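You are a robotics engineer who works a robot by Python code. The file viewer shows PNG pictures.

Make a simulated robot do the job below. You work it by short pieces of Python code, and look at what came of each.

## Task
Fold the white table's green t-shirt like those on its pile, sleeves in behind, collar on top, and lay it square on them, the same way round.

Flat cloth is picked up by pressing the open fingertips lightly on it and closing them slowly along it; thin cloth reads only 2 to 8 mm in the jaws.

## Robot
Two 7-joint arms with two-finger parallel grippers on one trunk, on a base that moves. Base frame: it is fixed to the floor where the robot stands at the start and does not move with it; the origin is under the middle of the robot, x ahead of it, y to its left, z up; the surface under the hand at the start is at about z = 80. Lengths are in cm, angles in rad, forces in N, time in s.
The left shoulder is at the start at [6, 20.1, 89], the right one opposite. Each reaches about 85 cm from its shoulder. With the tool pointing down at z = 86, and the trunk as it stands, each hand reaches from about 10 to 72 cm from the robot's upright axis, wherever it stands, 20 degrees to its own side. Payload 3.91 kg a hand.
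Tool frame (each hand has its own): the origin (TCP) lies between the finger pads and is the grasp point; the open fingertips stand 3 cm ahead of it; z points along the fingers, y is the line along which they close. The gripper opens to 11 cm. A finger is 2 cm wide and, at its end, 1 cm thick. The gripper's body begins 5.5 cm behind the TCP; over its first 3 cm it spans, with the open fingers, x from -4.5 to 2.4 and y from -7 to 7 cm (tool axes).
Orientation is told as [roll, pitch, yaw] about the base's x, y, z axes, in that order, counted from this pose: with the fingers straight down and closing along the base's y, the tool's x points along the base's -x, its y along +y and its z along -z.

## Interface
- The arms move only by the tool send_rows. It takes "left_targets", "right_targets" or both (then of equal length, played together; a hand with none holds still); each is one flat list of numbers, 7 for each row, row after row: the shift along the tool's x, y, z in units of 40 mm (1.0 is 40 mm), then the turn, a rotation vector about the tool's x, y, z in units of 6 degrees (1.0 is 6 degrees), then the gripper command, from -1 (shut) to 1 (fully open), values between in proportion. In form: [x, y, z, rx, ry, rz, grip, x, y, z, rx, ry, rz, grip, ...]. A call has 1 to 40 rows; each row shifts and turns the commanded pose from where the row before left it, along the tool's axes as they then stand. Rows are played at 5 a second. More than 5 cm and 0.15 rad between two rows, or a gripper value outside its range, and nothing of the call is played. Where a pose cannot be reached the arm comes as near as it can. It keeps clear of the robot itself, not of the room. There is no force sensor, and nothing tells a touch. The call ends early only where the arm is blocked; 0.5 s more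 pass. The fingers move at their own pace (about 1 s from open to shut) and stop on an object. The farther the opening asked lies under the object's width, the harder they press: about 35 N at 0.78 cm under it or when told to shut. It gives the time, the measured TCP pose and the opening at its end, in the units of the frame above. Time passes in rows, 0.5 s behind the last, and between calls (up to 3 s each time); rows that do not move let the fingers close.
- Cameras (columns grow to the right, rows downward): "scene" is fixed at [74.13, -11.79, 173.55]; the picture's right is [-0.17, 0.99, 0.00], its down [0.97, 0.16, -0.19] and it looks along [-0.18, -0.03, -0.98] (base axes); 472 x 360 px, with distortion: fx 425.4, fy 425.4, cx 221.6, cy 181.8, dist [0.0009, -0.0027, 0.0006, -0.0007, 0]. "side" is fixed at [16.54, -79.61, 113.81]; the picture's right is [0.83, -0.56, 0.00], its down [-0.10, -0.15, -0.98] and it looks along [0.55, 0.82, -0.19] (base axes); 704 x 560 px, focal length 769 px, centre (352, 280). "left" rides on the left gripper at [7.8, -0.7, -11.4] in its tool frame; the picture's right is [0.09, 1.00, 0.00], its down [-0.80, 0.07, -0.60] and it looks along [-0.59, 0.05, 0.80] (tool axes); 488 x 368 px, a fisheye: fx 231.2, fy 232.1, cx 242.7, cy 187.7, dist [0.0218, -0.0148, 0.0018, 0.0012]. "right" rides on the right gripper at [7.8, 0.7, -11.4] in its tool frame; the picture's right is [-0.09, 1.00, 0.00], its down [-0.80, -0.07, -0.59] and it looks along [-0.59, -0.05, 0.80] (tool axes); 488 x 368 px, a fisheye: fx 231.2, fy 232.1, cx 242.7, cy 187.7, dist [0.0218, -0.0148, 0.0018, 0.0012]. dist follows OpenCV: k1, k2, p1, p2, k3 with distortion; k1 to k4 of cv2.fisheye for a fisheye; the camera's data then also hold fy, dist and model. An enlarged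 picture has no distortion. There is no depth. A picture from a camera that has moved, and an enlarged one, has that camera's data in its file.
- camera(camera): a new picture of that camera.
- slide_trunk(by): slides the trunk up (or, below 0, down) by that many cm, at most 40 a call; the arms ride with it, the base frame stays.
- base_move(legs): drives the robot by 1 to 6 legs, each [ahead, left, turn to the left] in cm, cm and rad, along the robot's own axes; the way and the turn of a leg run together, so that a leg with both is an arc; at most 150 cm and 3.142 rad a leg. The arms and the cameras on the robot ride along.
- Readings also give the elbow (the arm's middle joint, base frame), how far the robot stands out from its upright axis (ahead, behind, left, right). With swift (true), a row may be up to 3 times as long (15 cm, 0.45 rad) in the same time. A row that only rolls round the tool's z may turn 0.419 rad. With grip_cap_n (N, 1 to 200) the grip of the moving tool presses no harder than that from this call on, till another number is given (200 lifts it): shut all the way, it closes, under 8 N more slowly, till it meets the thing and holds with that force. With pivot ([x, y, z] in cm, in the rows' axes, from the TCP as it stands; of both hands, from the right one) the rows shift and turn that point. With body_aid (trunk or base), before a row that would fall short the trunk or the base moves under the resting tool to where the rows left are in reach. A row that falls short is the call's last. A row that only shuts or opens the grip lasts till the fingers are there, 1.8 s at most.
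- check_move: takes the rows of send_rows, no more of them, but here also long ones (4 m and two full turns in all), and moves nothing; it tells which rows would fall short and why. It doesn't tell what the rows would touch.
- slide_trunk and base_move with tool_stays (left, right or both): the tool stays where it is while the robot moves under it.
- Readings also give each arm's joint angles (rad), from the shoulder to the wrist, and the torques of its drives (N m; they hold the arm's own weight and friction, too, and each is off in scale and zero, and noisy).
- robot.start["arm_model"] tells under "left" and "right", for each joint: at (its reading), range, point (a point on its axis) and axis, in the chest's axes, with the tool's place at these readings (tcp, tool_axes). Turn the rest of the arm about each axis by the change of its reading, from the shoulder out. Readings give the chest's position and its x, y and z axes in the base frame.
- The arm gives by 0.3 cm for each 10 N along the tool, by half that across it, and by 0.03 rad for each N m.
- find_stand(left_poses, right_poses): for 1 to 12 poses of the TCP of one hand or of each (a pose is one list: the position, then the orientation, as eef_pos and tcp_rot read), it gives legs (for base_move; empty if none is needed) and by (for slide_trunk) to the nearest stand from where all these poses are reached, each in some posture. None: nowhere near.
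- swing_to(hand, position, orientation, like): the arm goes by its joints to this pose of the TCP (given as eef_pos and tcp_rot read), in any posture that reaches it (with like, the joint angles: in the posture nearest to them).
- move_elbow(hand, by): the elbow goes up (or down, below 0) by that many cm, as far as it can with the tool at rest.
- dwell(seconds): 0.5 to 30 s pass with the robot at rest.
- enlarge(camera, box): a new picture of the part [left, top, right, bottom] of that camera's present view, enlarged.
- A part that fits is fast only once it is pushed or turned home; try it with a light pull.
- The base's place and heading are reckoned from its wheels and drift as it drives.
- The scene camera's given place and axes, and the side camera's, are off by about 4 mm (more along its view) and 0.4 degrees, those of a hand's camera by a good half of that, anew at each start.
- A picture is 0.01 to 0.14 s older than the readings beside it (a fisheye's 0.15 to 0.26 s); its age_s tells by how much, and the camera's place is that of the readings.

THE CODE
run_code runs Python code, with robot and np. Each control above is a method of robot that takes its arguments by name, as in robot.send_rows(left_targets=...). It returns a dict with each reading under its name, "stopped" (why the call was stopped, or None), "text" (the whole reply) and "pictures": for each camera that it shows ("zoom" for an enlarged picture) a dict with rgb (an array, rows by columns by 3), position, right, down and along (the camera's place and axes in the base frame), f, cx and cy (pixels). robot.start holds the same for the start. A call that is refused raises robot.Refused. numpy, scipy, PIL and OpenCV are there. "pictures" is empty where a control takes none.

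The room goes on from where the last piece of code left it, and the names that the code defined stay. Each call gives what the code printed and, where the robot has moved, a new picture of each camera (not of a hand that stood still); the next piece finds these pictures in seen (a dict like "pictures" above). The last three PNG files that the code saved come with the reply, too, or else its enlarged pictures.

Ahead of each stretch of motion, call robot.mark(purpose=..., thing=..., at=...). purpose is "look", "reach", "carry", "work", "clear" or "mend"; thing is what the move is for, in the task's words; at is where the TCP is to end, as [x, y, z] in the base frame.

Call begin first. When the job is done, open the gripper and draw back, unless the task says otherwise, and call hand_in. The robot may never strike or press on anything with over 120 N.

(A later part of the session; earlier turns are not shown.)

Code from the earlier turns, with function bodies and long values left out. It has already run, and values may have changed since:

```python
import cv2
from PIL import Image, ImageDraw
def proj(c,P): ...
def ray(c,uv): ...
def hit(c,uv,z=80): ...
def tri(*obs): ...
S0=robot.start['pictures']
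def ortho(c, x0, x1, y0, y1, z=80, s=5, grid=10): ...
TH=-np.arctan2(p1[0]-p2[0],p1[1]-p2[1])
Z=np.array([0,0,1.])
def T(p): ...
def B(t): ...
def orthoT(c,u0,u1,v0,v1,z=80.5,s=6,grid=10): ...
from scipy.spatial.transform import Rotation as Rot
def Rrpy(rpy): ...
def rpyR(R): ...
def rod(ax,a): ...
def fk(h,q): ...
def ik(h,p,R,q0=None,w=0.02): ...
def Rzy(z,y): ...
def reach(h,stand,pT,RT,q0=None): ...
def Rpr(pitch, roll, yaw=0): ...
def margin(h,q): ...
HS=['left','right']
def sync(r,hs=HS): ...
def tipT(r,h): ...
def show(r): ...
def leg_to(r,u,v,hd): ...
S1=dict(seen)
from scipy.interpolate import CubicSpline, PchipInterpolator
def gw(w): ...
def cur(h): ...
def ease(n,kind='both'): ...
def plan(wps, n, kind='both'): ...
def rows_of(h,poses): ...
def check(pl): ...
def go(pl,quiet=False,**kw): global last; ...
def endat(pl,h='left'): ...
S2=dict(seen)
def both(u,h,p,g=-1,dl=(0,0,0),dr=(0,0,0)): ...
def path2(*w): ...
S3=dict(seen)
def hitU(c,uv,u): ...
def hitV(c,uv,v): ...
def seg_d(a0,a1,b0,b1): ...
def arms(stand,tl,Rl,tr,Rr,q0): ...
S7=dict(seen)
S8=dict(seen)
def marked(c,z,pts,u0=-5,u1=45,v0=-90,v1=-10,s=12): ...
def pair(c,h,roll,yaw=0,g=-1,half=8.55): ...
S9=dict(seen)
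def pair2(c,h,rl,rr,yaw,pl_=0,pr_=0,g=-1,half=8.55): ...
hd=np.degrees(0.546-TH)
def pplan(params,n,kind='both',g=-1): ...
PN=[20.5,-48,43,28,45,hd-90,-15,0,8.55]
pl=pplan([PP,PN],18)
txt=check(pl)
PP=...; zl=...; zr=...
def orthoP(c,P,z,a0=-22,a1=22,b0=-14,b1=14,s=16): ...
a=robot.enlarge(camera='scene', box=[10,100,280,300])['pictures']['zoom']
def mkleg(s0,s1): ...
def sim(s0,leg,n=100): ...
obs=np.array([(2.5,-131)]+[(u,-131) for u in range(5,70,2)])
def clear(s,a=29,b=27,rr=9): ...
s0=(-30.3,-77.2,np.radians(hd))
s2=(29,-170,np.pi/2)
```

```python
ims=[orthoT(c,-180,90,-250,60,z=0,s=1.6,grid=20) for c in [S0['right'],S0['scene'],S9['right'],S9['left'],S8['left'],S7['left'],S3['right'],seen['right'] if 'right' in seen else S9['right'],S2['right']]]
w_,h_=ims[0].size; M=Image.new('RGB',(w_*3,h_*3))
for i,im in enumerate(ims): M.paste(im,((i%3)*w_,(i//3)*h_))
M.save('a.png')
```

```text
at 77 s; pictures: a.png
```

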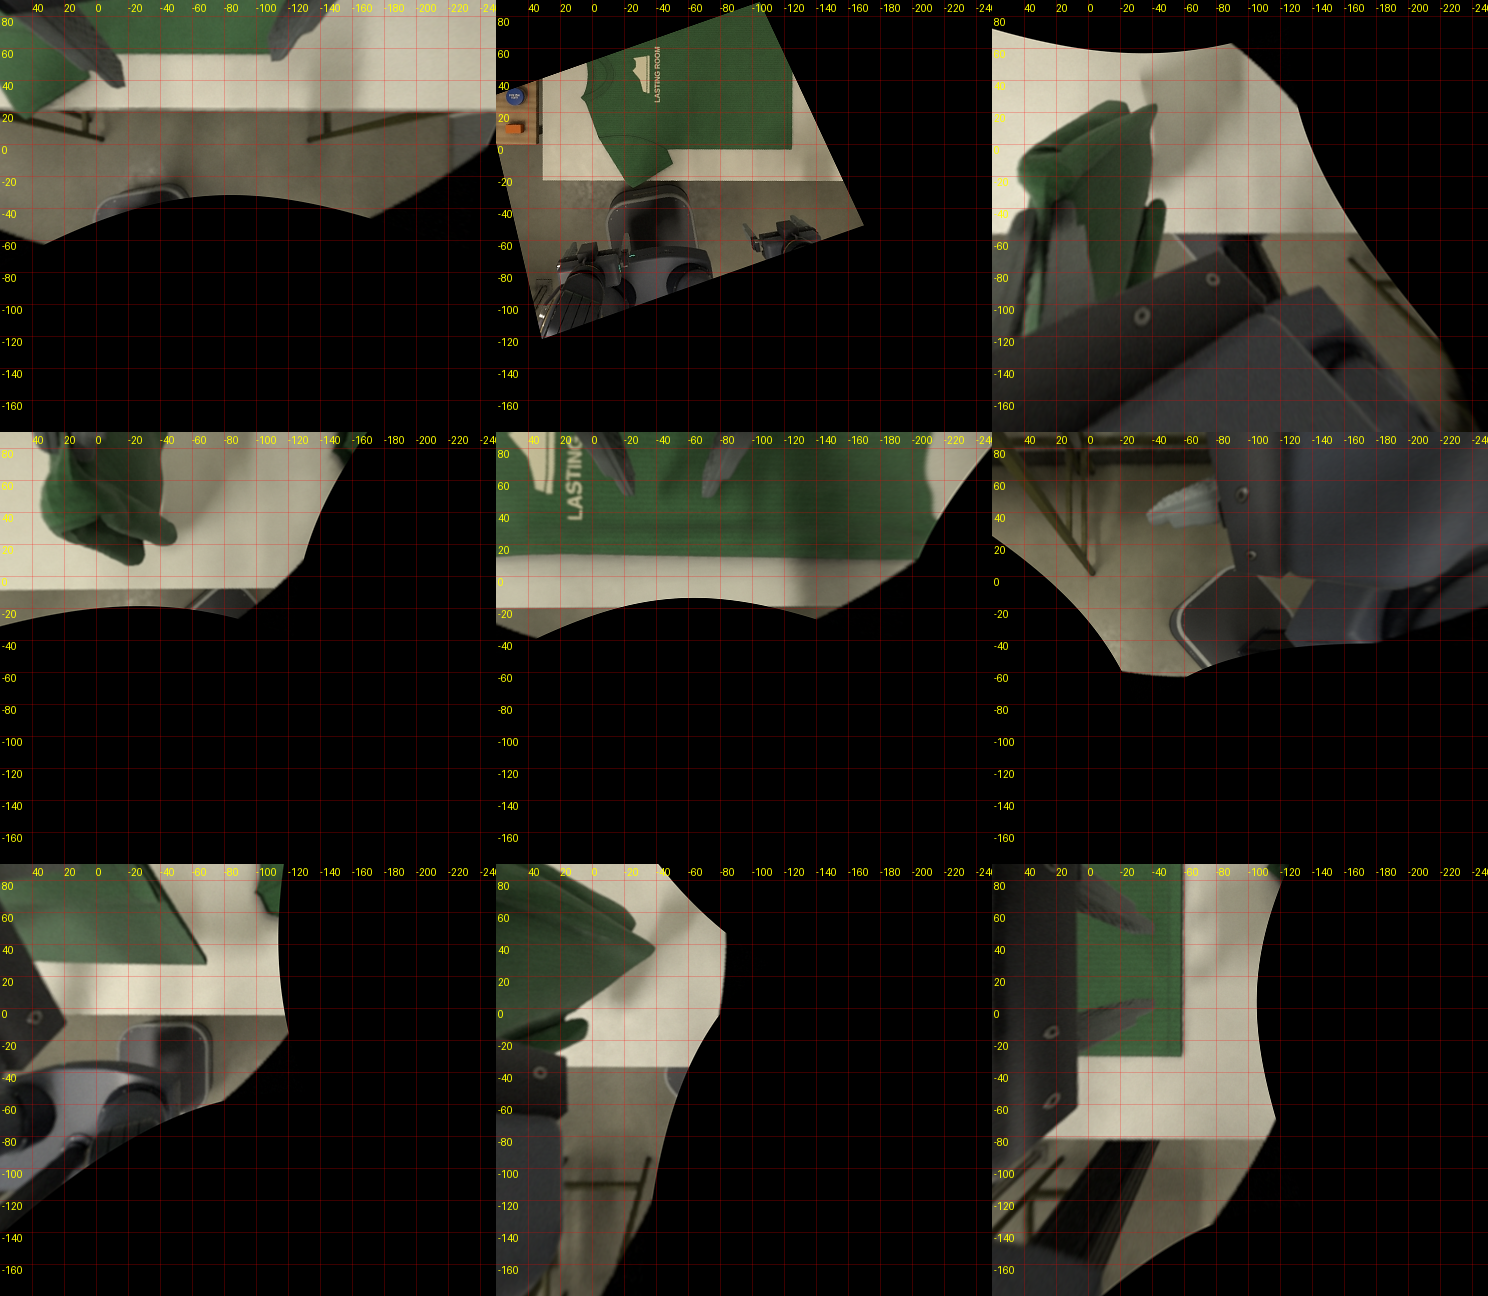

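```python
def crop(c,box,k=6,gain=1.8):
    x0,y0,x1,y1=box; im=np.clip(c['rgb'][y0:y1,x0:x1].astype(float)*gain,0,255).astype(np.uint8)
    return Image.fromarray(im).resize(((x1-x0)*k,(y1-y0)*k),Image.BICUBIC)
crop(S9['right'],(368,190,488,340)).save('a.png')
crop(S8['right'],(380,220,488,368)).save('b.png')
crop(S2['right'],(380,110,488,300),k=5).save('c.png')
print(T(S9['right']['position']),T(S8['right']['position']),T(S2['right']['position']))
```

```text
[ 35.71 -56.62 133.45] [ 36.75 -50.42 101.37] [ 20.15 -88.87 100.55]
at 77 s; pictures: a.png, b.png, c.png
```

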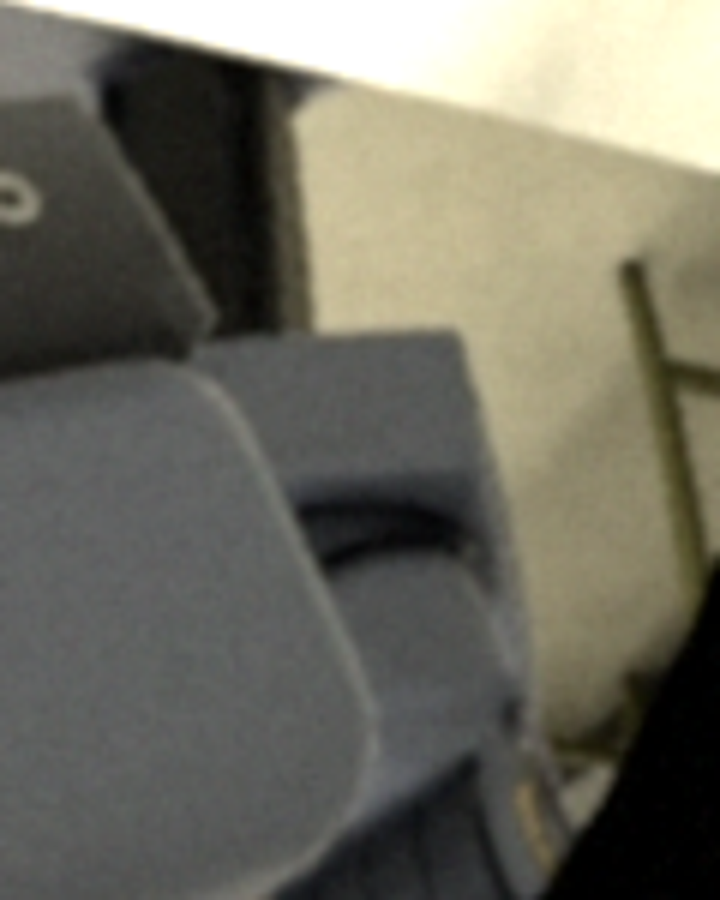

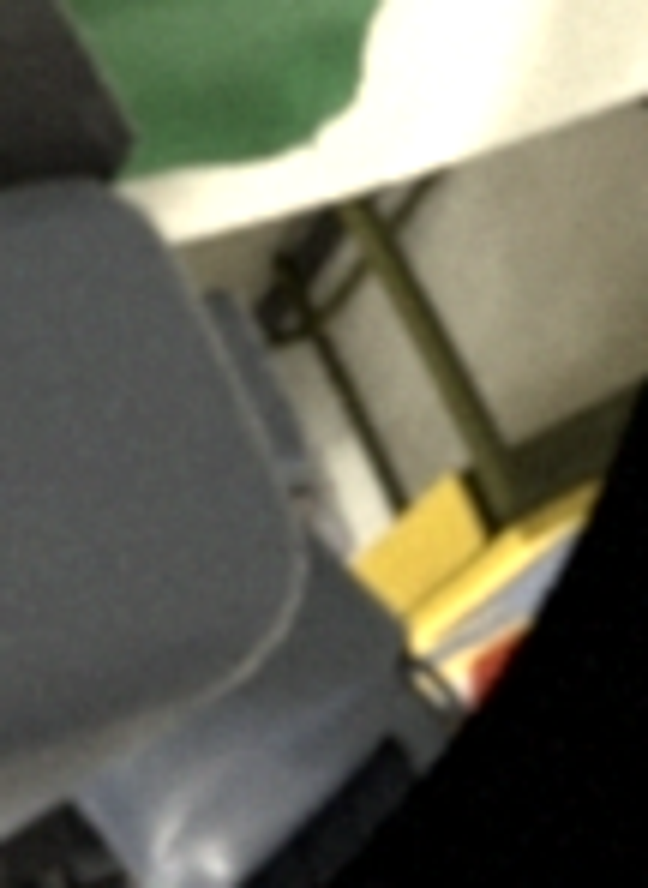

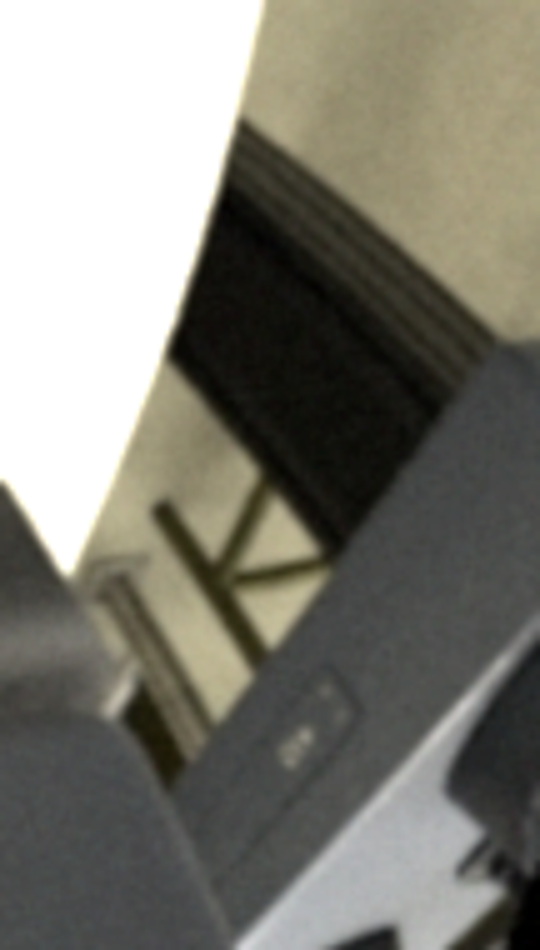

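```python
c9=lambda x,y:(368+x/6-0.4,190+y/6-0.4); c8=lambda x,y:(380+x/6-0.4,220+y/6-0.4)
foot=T(hit(S9['right'],c9(630,262),0)); print('foot',foot)
def onvert(c,uv,xy):
    w=ray(c,uv); o=c['position']; P=B([xy[0],xy[1],0]); t=((P-o)[:2]@w[:2])/(w[:2]@w[:2]); return T(o+t*w)
for p in [(665,372),(695,590)]: print('S9 leg',onvert(S9['right'],c9(*p),foot))
for p in [(350,205),(430,350),(500,480),(500,525)]: print('S8 leg',onvert(S8['right'],c8(*p),foot))
for z in [12,16,20]: print('crossbar',z,T(hit(S9['right'],c9(665,372),z)),T(hit(S9['right'],c9(718,382),z)))
for z in [70,75,80]:
    print(z,[T(hit(S8['right'],c8(*p),z)) for p in [(490,535),(590,485),(415,650),(455,475),(355,570),(510,450),(640,380)]])
print('far leg',T(hit(S8['right'],c8(285,260),0)),'crossbar2',[T(hit(S8['right'],c8(*p),16)) for p in [(315,325),(440,175)]])
orthoT(S8['right'],-200,20,-280,-60,z=76,s=4,grid=20).point(lambda x:min(255,int(x*1.8))).save('a.png')
orthoT(S7['right'],-200,20,-280,-60,z=76,s=4,grid=20).point(lambda x:min(255,int(x*1.8))).save('b.png')
```

```text
foot [ -71.09 -163.19    0.  ]
S9 leg [ -70.52 -163.75   18.25]
S9 leg [ -71.56 -162.71   47.38]
S8 leg [ -71.95 -162.36   40.93]
S8 leg [ -71.96 -162.35   60.12]
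S8 leg [ -71.61 -162.69   76.27]
S8 leg [ -72.92 -161.38   80.25]
crossbar 12 [ -76.29 -169.57   12.  ] [ -75.96 -178.93   12.  ]
crossbar 16 [ -72.6  -165.85   16.  ] [ -72.29 -174.9    16.  ]
crossbar 20 [ -68.92 -162.13   20.  ] [ -68.61 -170.87   20.  ]
70 [array([-129.74, -216.09,   70.  ]), array([-132.77, -244.46,   70.  ]), array([-214.89, -267.67,   70.  ]), array([ -86.24, -171.72,   70.  ]), array([-110.84, -173.61,   70.  ]), array([ -86.81, -182.06,   70.  ]), array([ -86.03, -208.48,   70.  ])]
75 [array([-103.2 , -189.68,   75.  ]), array([-105.75, -213.53,   75.  ]), array([-174.78, -233.05,   75.  ]), array([ -66.63, -152.38,   75.  ]), array([ -87.31, -153.98,   75.  ]), array([ -67.12, -161.08,   75.  ]), array([ -66.46, -183.29,   75.  ])]
80 [array([ -76.67, -163.28,   80.  ]), array([ -78.73, -182.6 ,   80.  ]), array([-134.67, -198.42,   80.  ]), array([ -47.03, -133.05,   80.  ]), array([ -63.79, -134.34,   80.  ]), array([ -47.42, -140.1 ,   80.  ]), array([ -46.89, -158.09,   80.  ])]
far leg [-158.72 -229.31    0.  ] crossbar2 [array([-155.42, -225.45,   16.  ]), array([-116.33, -229.93,   16.  ])]
at 77 s; pictures: a.png, b.png
```

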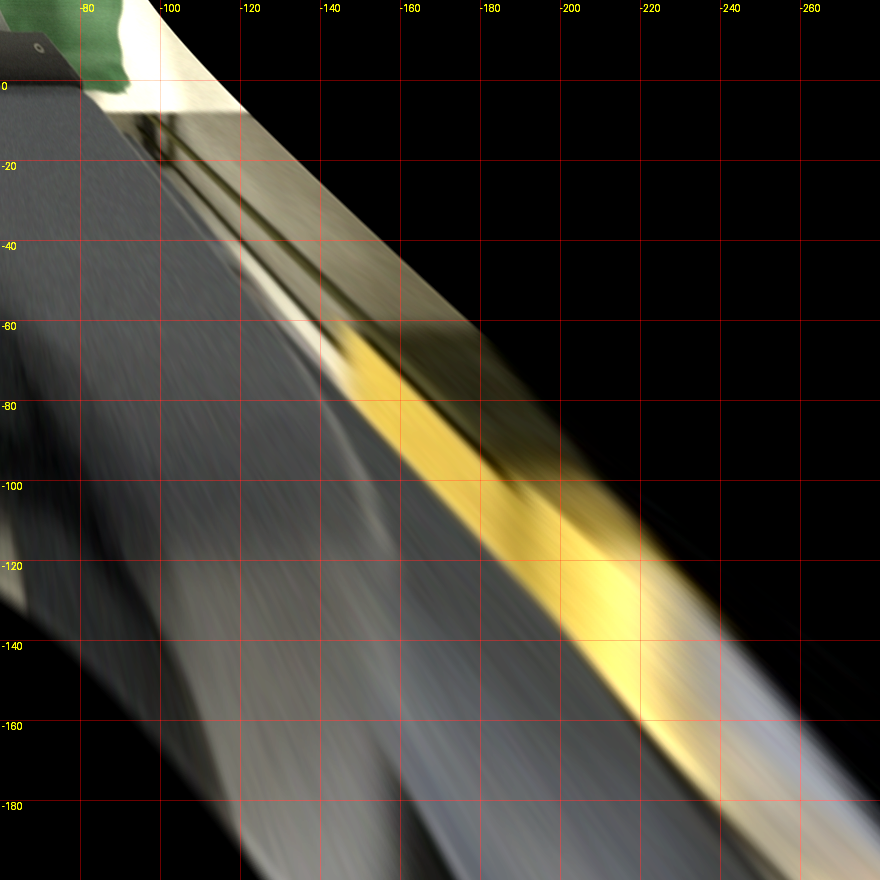

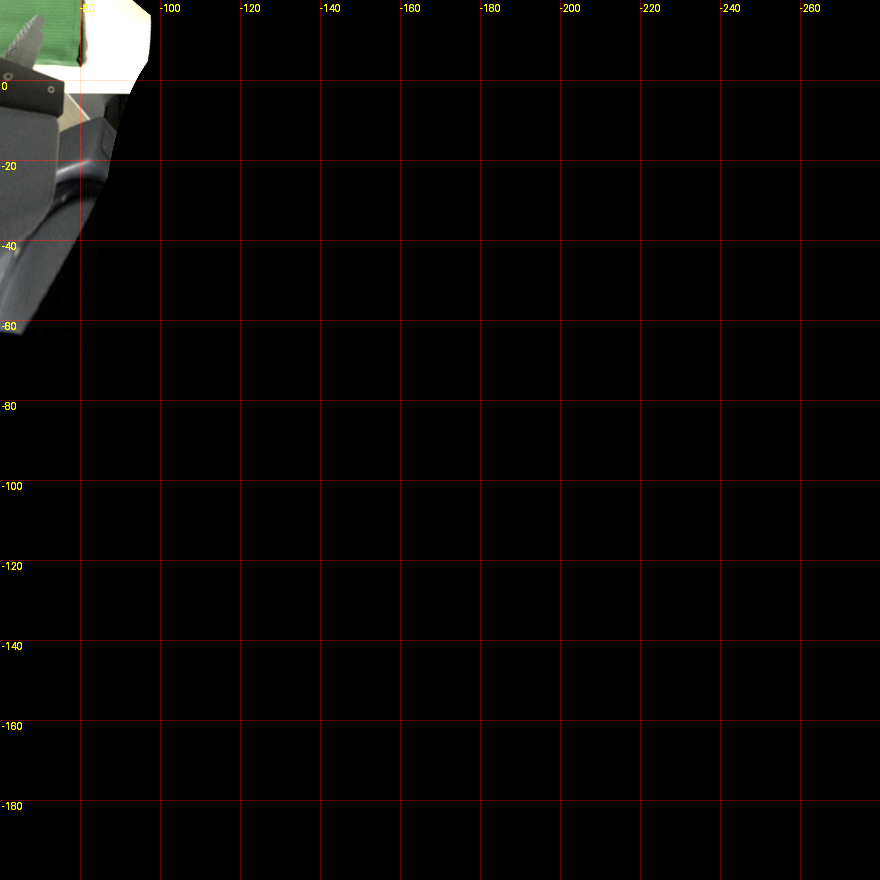

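```python
from scipy.optimize import minimize
obsA=np.array([(1.0,-130.5),(1,-133)]+[(u,-133) for u in range(3,70,3)])
obsB=np.array([(u,-159.) for u in range(-140,-67,3)]+[(-68.,v) for v in range(-230,-158,3)]+[(-68,-159)])
obsC=np.array([(u,-216.) for u in range(-70,30,3)])
def clr(s,ob,a=28.5,b=26,rr=10):
    d=(ob-s[:2])@rod(Z,s[2])[:2,:2]; q=np.abs(d)-[a-rr,b-rr]
    return (np.linalg.norm(np.maximum(q,0),axis=1)+np.minimum(q.max(1),0)-rr).min()
def evalp(S,n=25):
    P=sum([sim(S[i],mkleg(S[i],S[i+1]),n) for i in range(len(S)-1)],[])
    return [min(clr(p,ob) for p in P) for ob in (obsA,obsB,obsC)],sum(np.hypot(*mkleg(S[i],S[i+1])[:2])+25*abs(S[i+1][2]-S[i][2]) for i in range(len(S)-1))
s2=(28,-170,np.pi/2)
def f(x):
    S=[s0]+[(x[i],x[i+1],x[i+2]/50) for i in range(0,len(x),3)]+[s2]; c,L=evalp(S,15); return -min(c)+0.02*L
for x0 in [[-38,-135,8],[-36,-128,5,0,-170,70]]:
    o=minimize(f,x0,method='Nelder-Mead',options=dict(maxfev=700,initial_simplex=np.array([x0]+[np.array(x0)+5*e for e in np.eye(len(x0))])))
    S=[s0]+[(o.x[i],o.x[i+1],o.x[i+2]/50) for i in range(0,len(x0),3)]+[s2]
    print([np.array([s[0],s[1],np.degrees(s[2])]) for s in S],evalp(S))
```

```text
[array([-30.3 , -77.2 ,  41.14]), array([ -41.28, -130.97,    5.87]), array([  28., -170.,   90.])] ([np.float64(4.125120595986667), np.float64(3.6183076110833436), np.float64(12.202373815295758)], np.float64(194.9998840864243))
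[array([-30.3 , -77.2 ,  41.14]), array([ -43.36, -119.36,   10.06]), array([   9.47, -177.35,   76.51]), array([  28., -170.,   90.])] ([np.float64(6.795463812894312), np.float64(6.410283852929457), np.float64(6.941390733925207)], np.float64(196.116230935175))
at 77 s; pictures: none, as the robot has not moved
```

```python
sA=(-41.5,-120,np.radians(12)); sB=(7,-175.5,np.radians(77))
print(evalp([s0,sA,sB,s2]))
robot.mark(purpose='carry',thing='green t-shirt',at=[round(float(x),1) for x in B([32,-113,125])])
r=robot.base_move(legs=[mkleg(s0,sA)]); sync(r); show(r); last=r
```

```text
([np.float64(5.5631682815768855), np.float64(7.180542239270768), np.float64(8.924468709169826)], np.float64(191.03526576857433))
t 79.8 stopped None chest [ -41.42 -119.97  113.04] robot [-7.03, -82.93, 0.032] [59.0, 29.0, 30.0, 30.0]
  left tip [  15.35 -110.73  123.09] cmd [  15.35 -110.73  123.09] rot err [-0. -0.  0.] w 0.58
     q [-0.801, 0.815, -0.133, 0.913, -0.688, 1.457, -0.791] tau [-5.18, -13.34, -0.07, -6.66, -0.9, -0.28, -0.02] elbow [ -21.38 -103.89  140.9 ]
  right tip [  18.97 -127.4   123.1 ] cmd [  18.97 -127.4   123.1 ] rot err [ 0. -0. -0.] w 0.62
     q [-1.012, 0.267, -0.909, 1.656, -0.33, 0.59, -1.307] tau [-2.9, -3.96, 0.54, -5.37, -0.01, -0.66, 0.04] elbow [ -26.14 -141.35  146.3 ]
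at 80 s; pictures: scene, right, left, side
```

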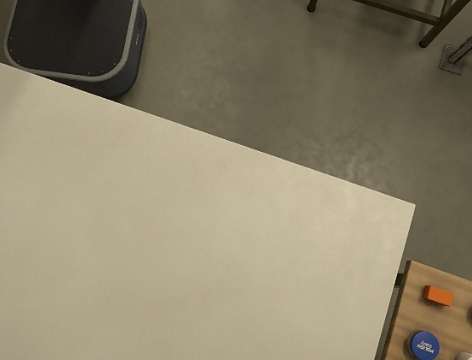

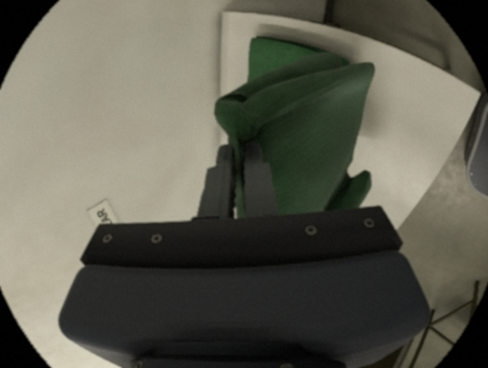

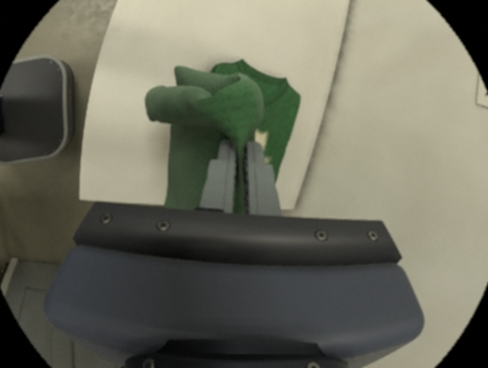

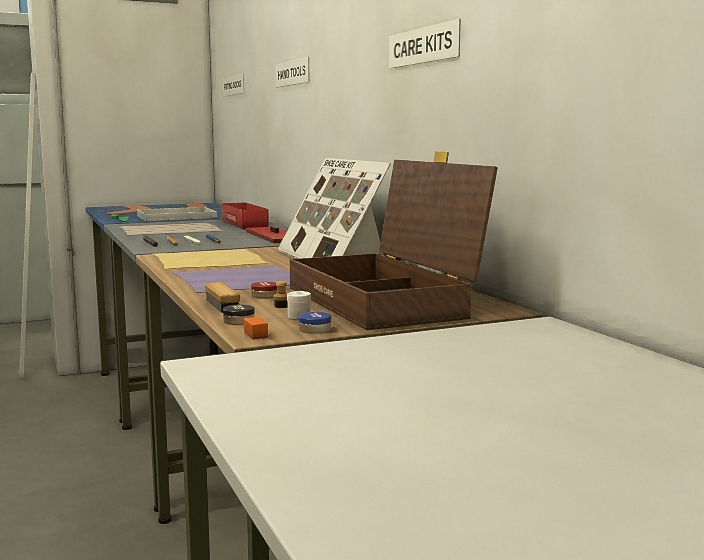

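```python
S10=dict(seen)
print('corner',T(hit(S10['left'],(80,200),80)),T(hit(S10['right'],(480,94),80)),'far corner',T(hit(S10['left'],(295,209),80)),T(hit(S10['right'],(223,12),80)))
ims=[orthoT(c,-100,90,-260,-60,z=0,s=3,grid=20).point(lambda x:min(255,int(x*1.4))) for c in [S10['left'],S10['right']]]
M=Image.new('RGB',(ims[0].width*2,ims[0].height)); M.paste(ims[0],(0,0)); M.paste(ims[1],(ims[0].width,0)); M.save('a.png')
crop(S10['left'],(0,40,130,340),k=3,gain=1.4).save('b.png')
orthoT(S10['scene'],-90,0,-160,-70,z=19,s=8,grid=10).point(lambda x:min(255,int(x*1.6))).save('c.png')
```

```text
corner [  -0.51 -134.3    80.  ] [  -0.46 -134.48   80.  ] far corner [  71.56 -133.44   80.  ] [  71.19 -134.27   80.  ]
at 80 s; pictures: a.png, b.png, c.png
```

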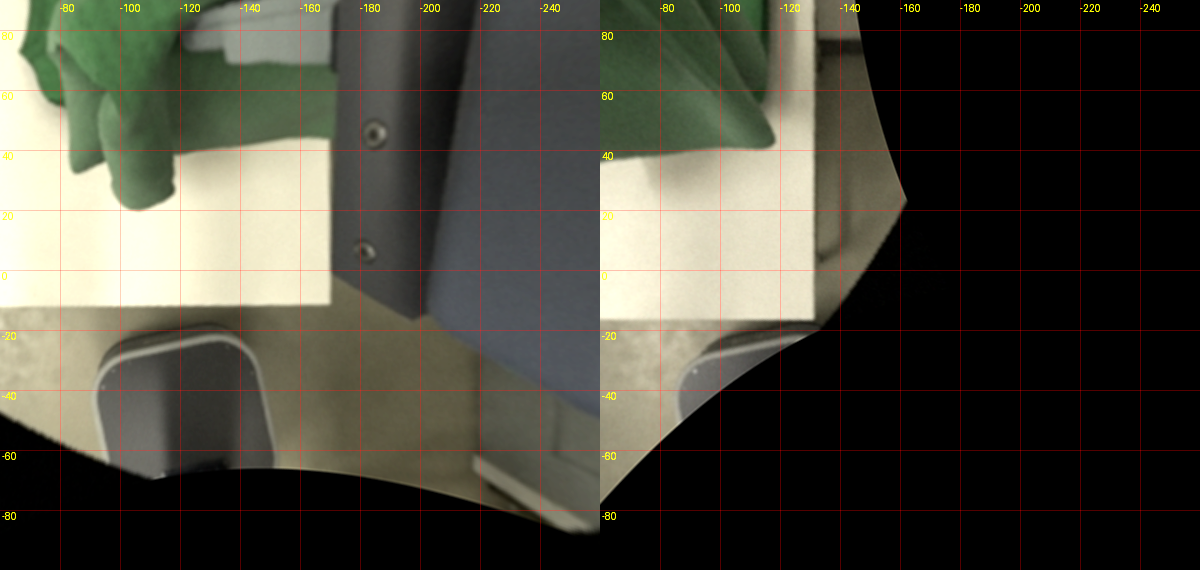

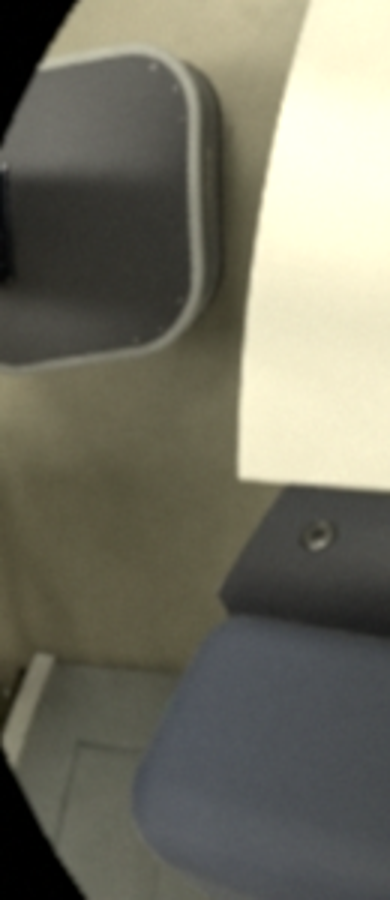

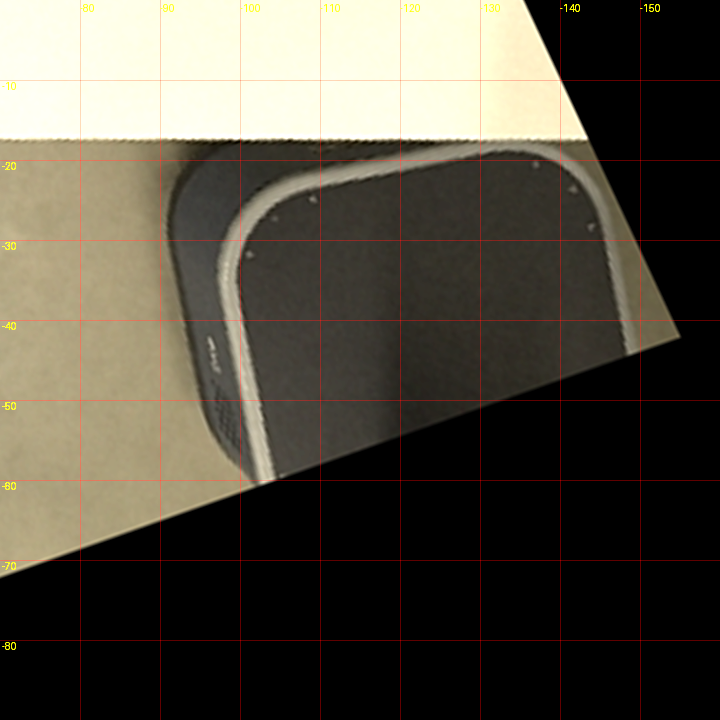

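```python
def standnow(r):
    c=T(r['chest position']); ax=r['chest axes'][0]; return (c[0],c[1],np.arctan2(ax[1],ax[0])-TH)
sn=standnow(last); print(sn)
sB=(6,-173.5,np.radians(78)); s2=(29,-170.5,np.pi/2)
print(evalp([sn,sB,s2]))
robot.mark(purpose='carry',thing='green t-shirt',at=[round(float(x),1) for x in B([32,-113,125])])
r=robot.base_move(legs=[mkleg(sn,sB),mkleg(sB,s2)]); sync(r); show(r); last=r; print(standnow(r))
```

```text
(np.float64(-41.42299906213148), np.float64(-119.97228655714243), np.float64(0.207480923002541))
([np.float64(5.043640159566223), np.float64(7.325037369675428), np.float64(11.088423560860697)], np.float64(132.96044528371013))
t 85.7 stopped None chest [  28.79 -169.1   113.04] robot [53.86, -143.42, 1.429] [59.0, 29.0, 30.0, 30.0]
  left tip [  29.67 -111.62  123.04] cmd [  29.67 -111.62  123.04] rot err [ 0.  0. -0.] w 0.55
     q [-0.801, 0.817, -0.133, 0.911, -0.686, 1.459, -0.791] tau [-5.07, -13.27, -0.25, -6.91, -0.91, -0.16, 0.08] elbow [  16.49 -146.63  140.9 ]
  right tip [  46.73 -110.95  123.05] cmd [  46.73 -110.95  123.05] rot err [ 0. -0.  0.] w 0.62
     q [-1.012, 0.267, -0.911, 1.656, -0.328, 0.59, -1.304] tau [-3.12, -3.83, 0.71, -5.57, -0.06, -0.62, -0.12] elbow [  52.54 -157.83  146.3 ]
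(np.float64(28.79012922637956), np.float64(-169.1015641412988), np.float64(1.6022032212553614))
at 86 s; pictures: scene, right, left, side
```

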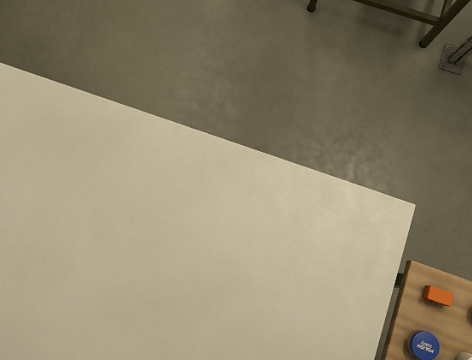

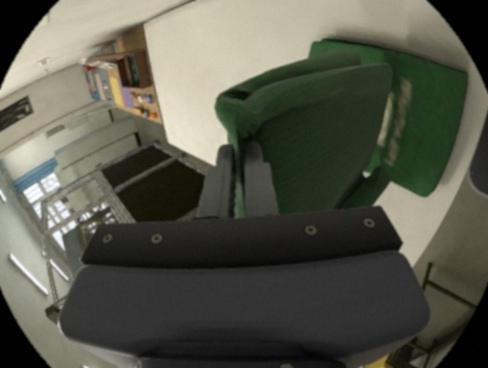

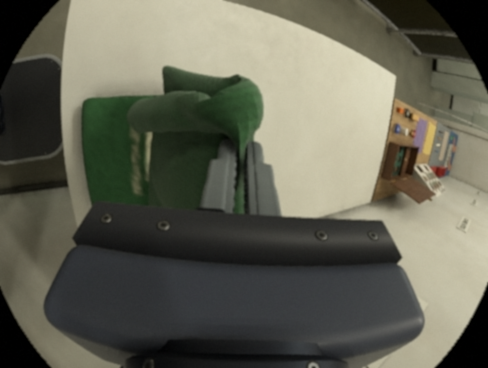

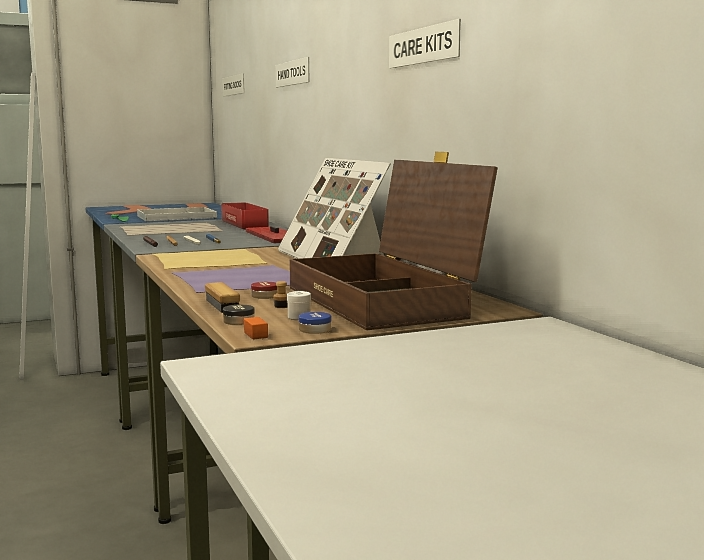

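```python
S11=dict(seen)
zl=robot.enlarge(camera='left', box=[70,50,290,230])['pictures']['zoom']
zr=robot.enlarge(camera='right', box=[300,20,480,210])['pictures']['zoom']
br=lambda im,k=1.5: im.point(lambda x:min(255,int(x*k)))
br(orthoT(S11['left'],15,70,-145,-80,z=83.7,s=12,grid=5)).save('a.png')
br(orthoT(S11['right'],15,70,-145,-80,z=83.7,s=12,grid=5)).save('b.png')
br(Image.fromarray(zl['rgb'])).save('c.png')
print('near fold corner',[(T(p),e) for p,e in [tri((S11['left'],(85,100)),(S11['right'],(427,196)))]])
```

```text
near fold corner [(array([  26.33, -127.4 ,   84.59]), [array([1.8, 0. ]), array([1.4, 0.9])])]
at 88 s; pictures: a.png, b.png, c.png
```

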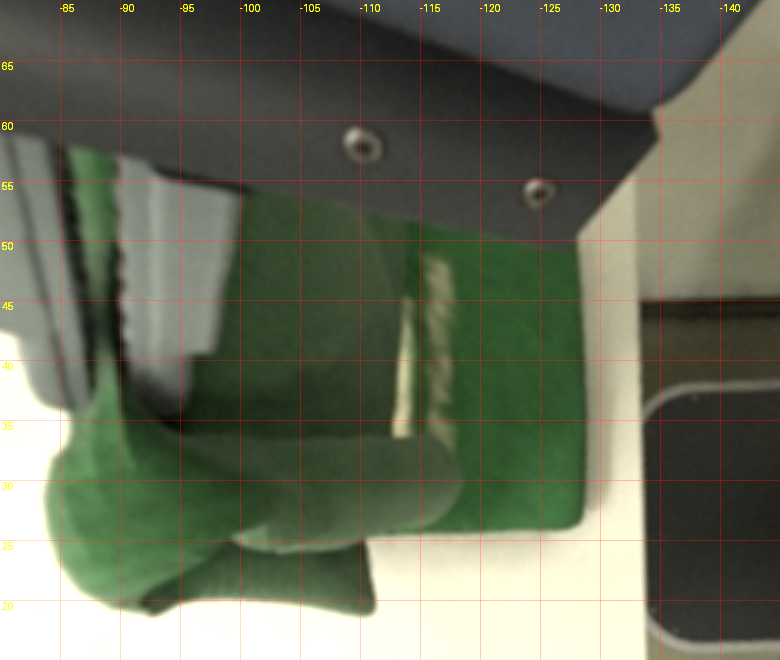

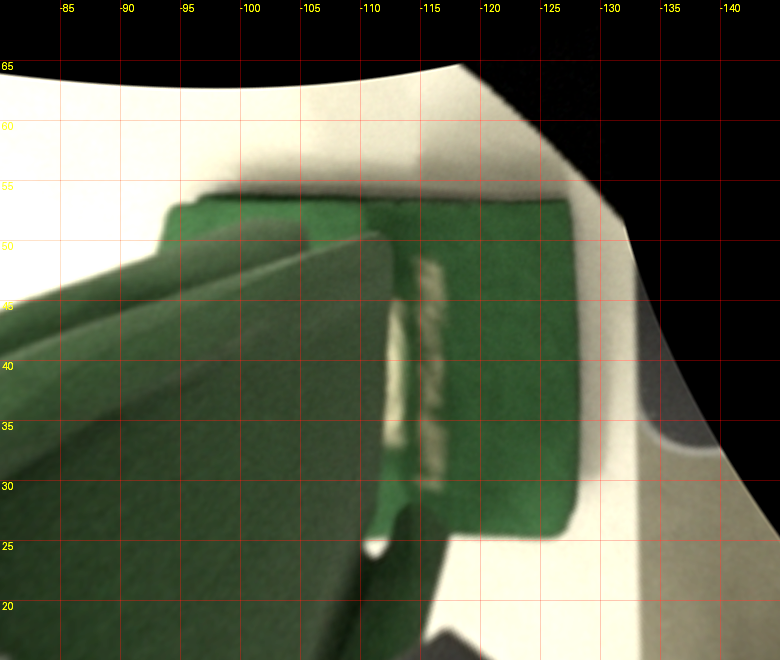

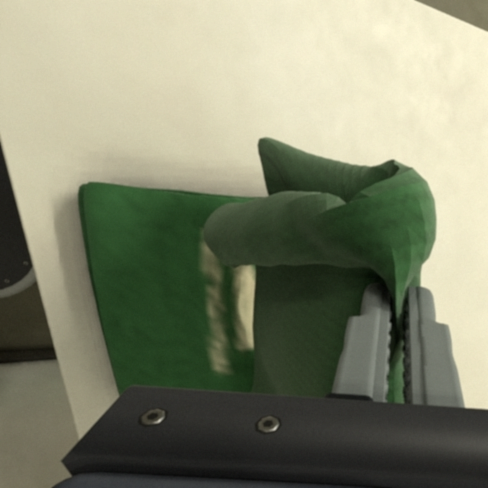

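```python
tl,tr=tipT(last,'left'),tipT(last,'right'); c=(tl+tr)/2; dd=tr-tl
yaw=np.degrees(np.arctan2(dd[1],dd[0])); print(c,yaw,np.linalg.norm(dd)/2)
PP=[c[0],c[1],c[2]-80,28,45,yaw,-15,0,8.55]
w=pair2(PP[:2],*PP[2:8],-1,PP[8])
for h in HS: print(h,w[h][0]-cur(h)[0],np.degrees(Rot.from_matrix(w[h][1]@cur(h)[1].T).as_rotvec()))
PN=[39.9,-87.5,39,60,60,0,-2,0,8.55]
PM=[39.3,-97,43,50,54,0.7,-7,0,8.55]
pl=pplan([PP,PM,PN],20)
print(check(pl))
LAY=[PN,[39.9,-93.5,34.8,56,56,0,-2,0,8.55],[39.9,-99.3,30.5,52,52,0,-1,0,8.55],[39.9,-110,20.4,46,46,0,0,0,8.55],[39.9,-125.7,6.5,43,43,0,0,0,8.55]]
full=pplan([PP,PM]+LAY,40); print(check(full))
```

```text
[  38.2  -111.28  123.04] 2.2504452762893683 8.532963509108827
left [-0.02 -0.    0.  ] [ 0.24 -0.04  0.49]
right [ 0.02  0.   -0.  ] [ 0.09 -0.28  0.68]
every row is in reach
every row is in reach
at 88 s; pictures: scene, side
```

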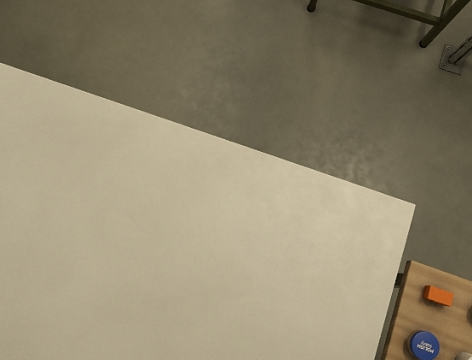

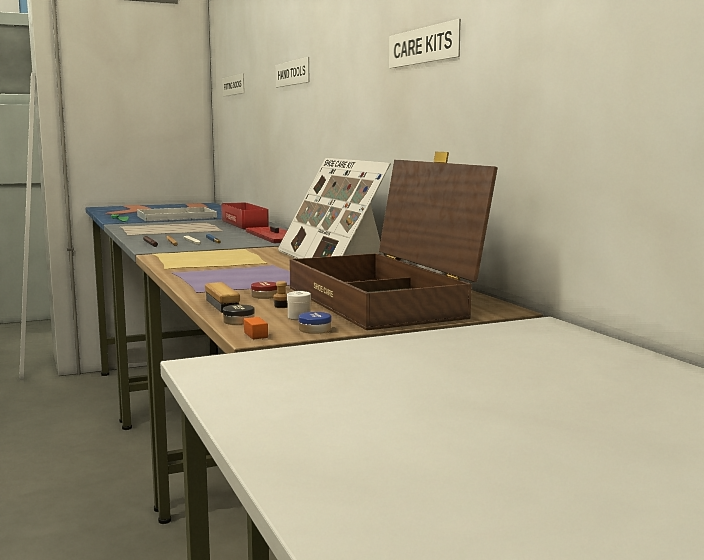

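```python
robot.mark(purpose='carry',thing='green t-shirt',at=endat(pl))
r=go(pl); PP=PN
S12=dict(left=robot.camera(camera='left')['pictures']['left'],right=robot.camera(camera='right')['pictures']['right'])
br(orthoT(S12['left'],15,70,-145,-70,z=83.9,s=11,grid=5)).save('a.png')
br(orthoT(S12['right'],15,70,-145,-70,z=83.9,s=11,grid=5)).save('b.png')
z=robot.enlarge(camera='side', box=[520,0,704,560])['pictures']['zoom']
```

```text
t 92.9 stopped None chest [  28.73 -168.99  113.04] robot [53.85, -143.42, 1.429] [82.0, 29.0, 30.0, 32.0]
  left tip [ 31.36 -87.54 118.99] cmd [ 31.35 -87.5  119.  ] rot err [-0.03  0.09  0.1 ] w 0.55
     q [-0.538, 1.218, -0.155, 0.476, -0.82, 0.733, -0.813] tau [-7.9, -18.64, -0.93, -7.48, -0.8, -0.9, 0.03] elbow [  18.68 -136.41  129.6 ]
  right tip [ 48.36 -87.56 118.95] cmd [ 48.45 -87.5  119.  ] rot err [-0.01 -0.    0.14] w 0.6
     q [-0.309, 0.831, -0.48, 0.988, -0.01, 0.321, -1.562] tau [-5.6, -15.79, -0.14, -5.61, 0.01, -0.85, -0.04] elbow [  48.55 -138.94  137.1 ]
at 93 s; pictures: scene, right, left, side, a.png, b.png
```

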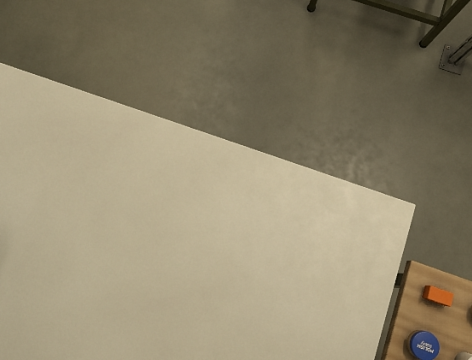

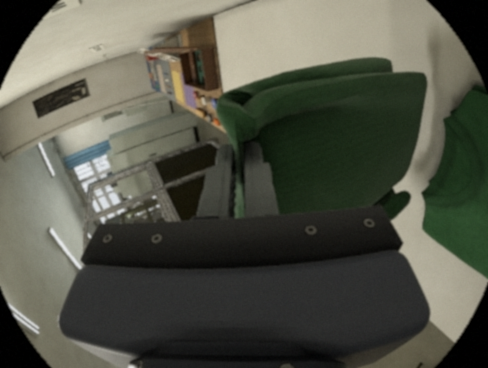

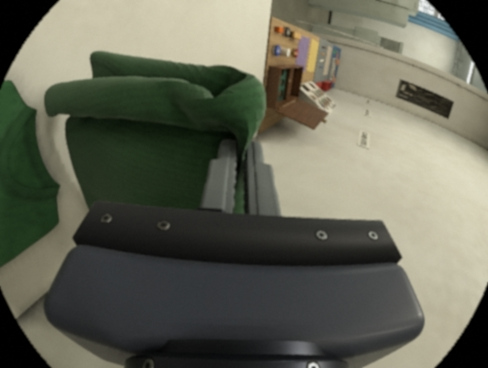

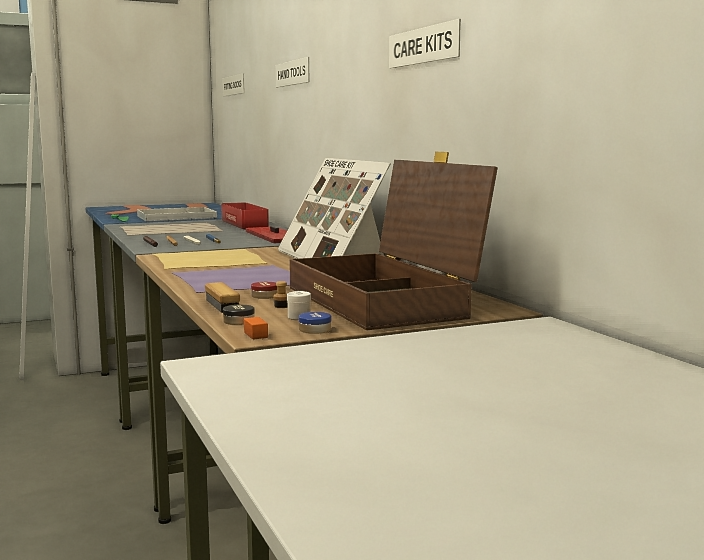

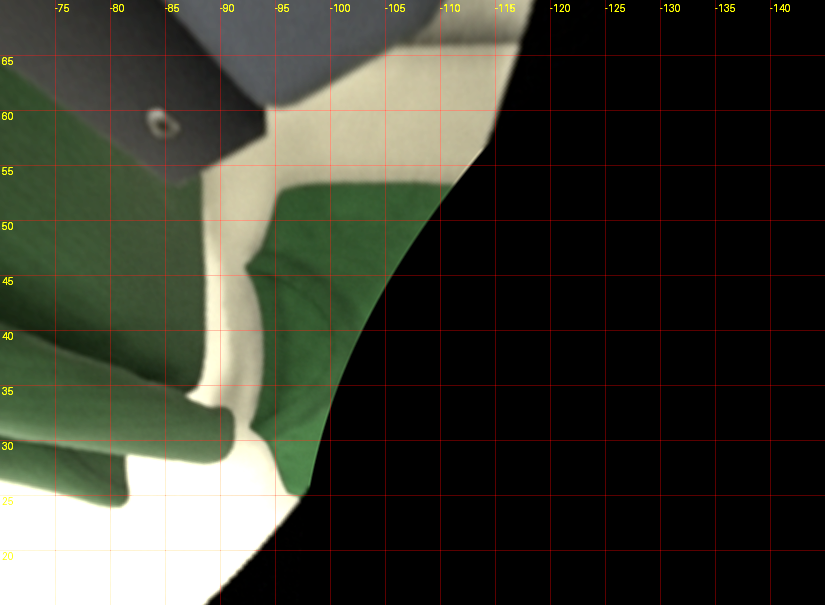

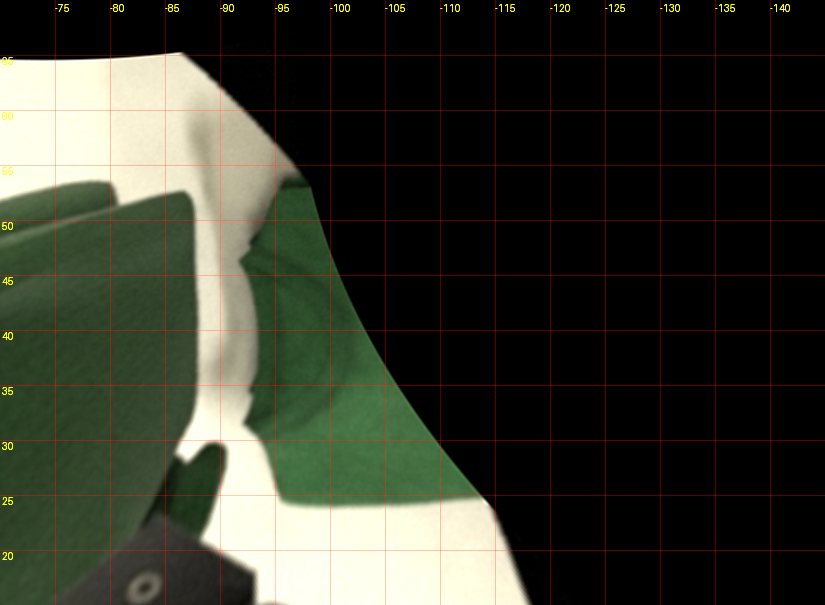

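```python
L1=[39.9,-93.5,34.8,56,56,0,-2,0,8.55];L2=[39.9,-99.3,30.5,52,52,0,-1,0,8.55];L3=[39.9,-106,24.3,48,48,0,0,0,8.55]
pl=pplan([PP,L1,L2,L3],16)
robot.mark(purpose='carry',thing='green t-shirt',at=endat(pl))
r=go(pl); PP=L3
zl=robot.enlarge(camera='left', box=[10,20,270,230])['pictures']['zoom']
zr=robot.enlarge(camera='right', box=[220,20,480,230])['pictures']['zoom']
br(Image.fromarray(zl['rgb'])).save('a.png'); br(Image.fromarray(zr['rgb']),1.8).save('b.png')
```

```text
t 97.0 stopped None chest [  28.73 -169.09  113.04] robot [53.85, -143.42, 1.431] [64.0, 29.0, 30.0, 32.0]
  left tip [  31.39 -106.06  104.31] cmd [  31.35 -106.    104.3 ] rot err [-0.1  -0.23  0.28] w 0.55
     q [-0.902, 0.948, -0.515, 1.532, -1.04, 0.332, -0.115] tau [-5.37, -13.55, -1.81, -5.92, -0.33, -0.19, 0.06] elbow [  21.24 -146.52  139.  ]
  right tip [  48.36 -106.02  104.25] cmd [  48.45 -106.    104.3 ] rot err [ 0.13  0.11 -0.26] w 0.6
     q [-0.536, 0.625, -0.661, 1.836, -0.082, -0.063, -1.47] tau [-4.48, -10.59, -0.56, -3.96, 0.04, -0.68, -0.06] elbow [  48.   -145.73  142.3 ]
at 97 s; pictures: scene, right, left, side, a.png, b.png
```

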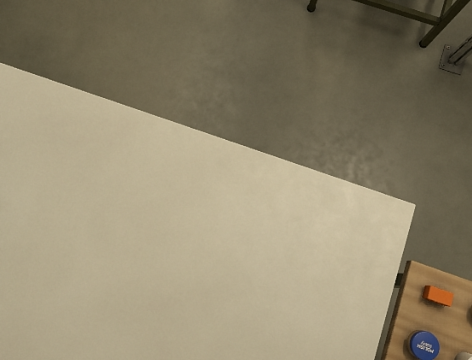

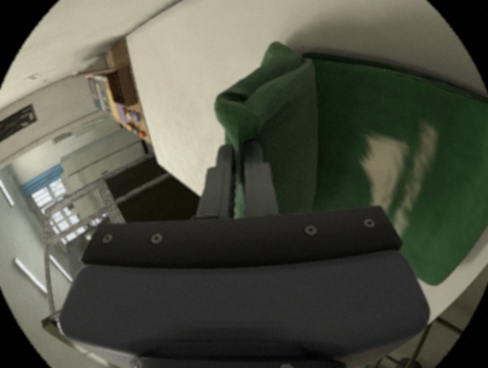

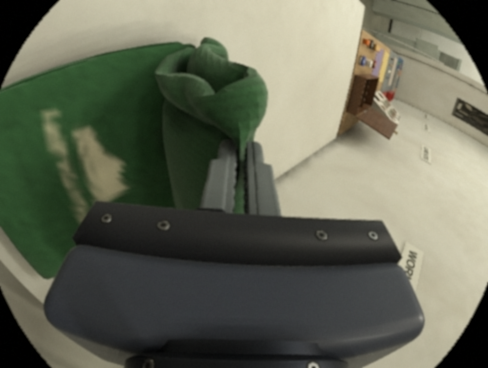

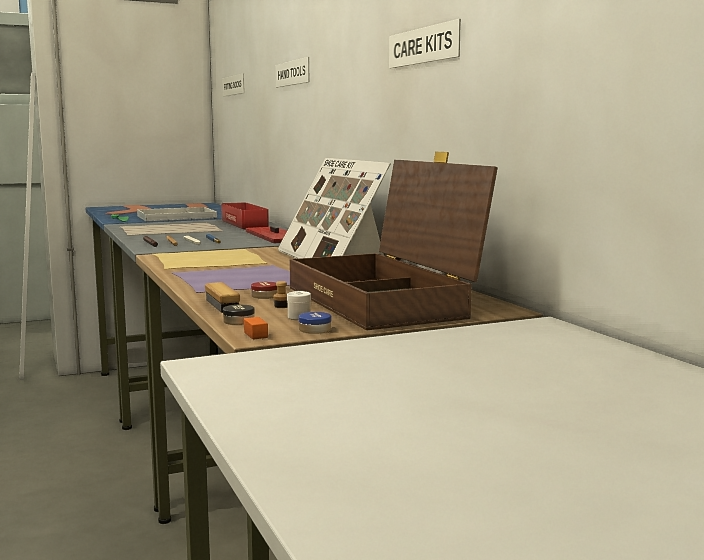

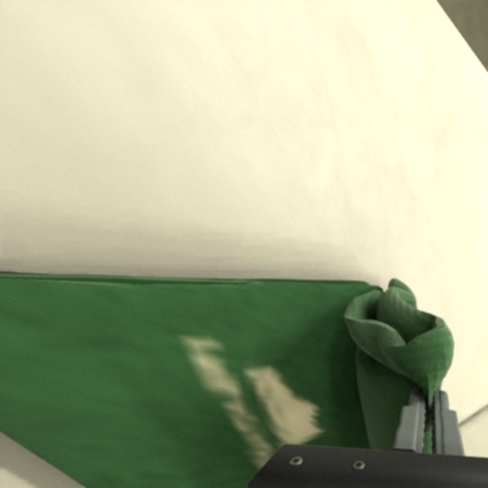

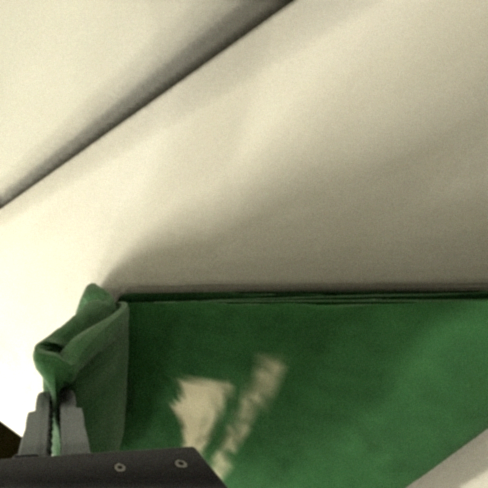

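```python
zl=robot.enlarge(camera='left', box=[140,20,280,160])['pictures']['zoom']
zr=robot.enlarge(camera='right', box=[205,25,345,165])['pictures']['zoom']
br(Image.fromarray(zl['rgb'])).resize((732,732),Image.BICUBIC).save('a.png'); br(Image.fromarray(zr['rgb']),1.8).resize((732,732),Image.BICUBIC).save('b.png')
S13=dict(seen)
i1=br(orthoT(S13['left'],15,65,-135,-80,z=84.2,s=10,grid=5)); i2=br(orthoT(S13['right'],15,65,-135,-80,z=84.2,s=10,grid=5))
M=Image.new('RGB',(i1.width*2,i1.height)); M.paste(i1,(0,0)); M.paste(i2,(i1.width,0)); M.save('c.png')
```

```text
at 97 s; pictures: a.png, b.png, c.png
```

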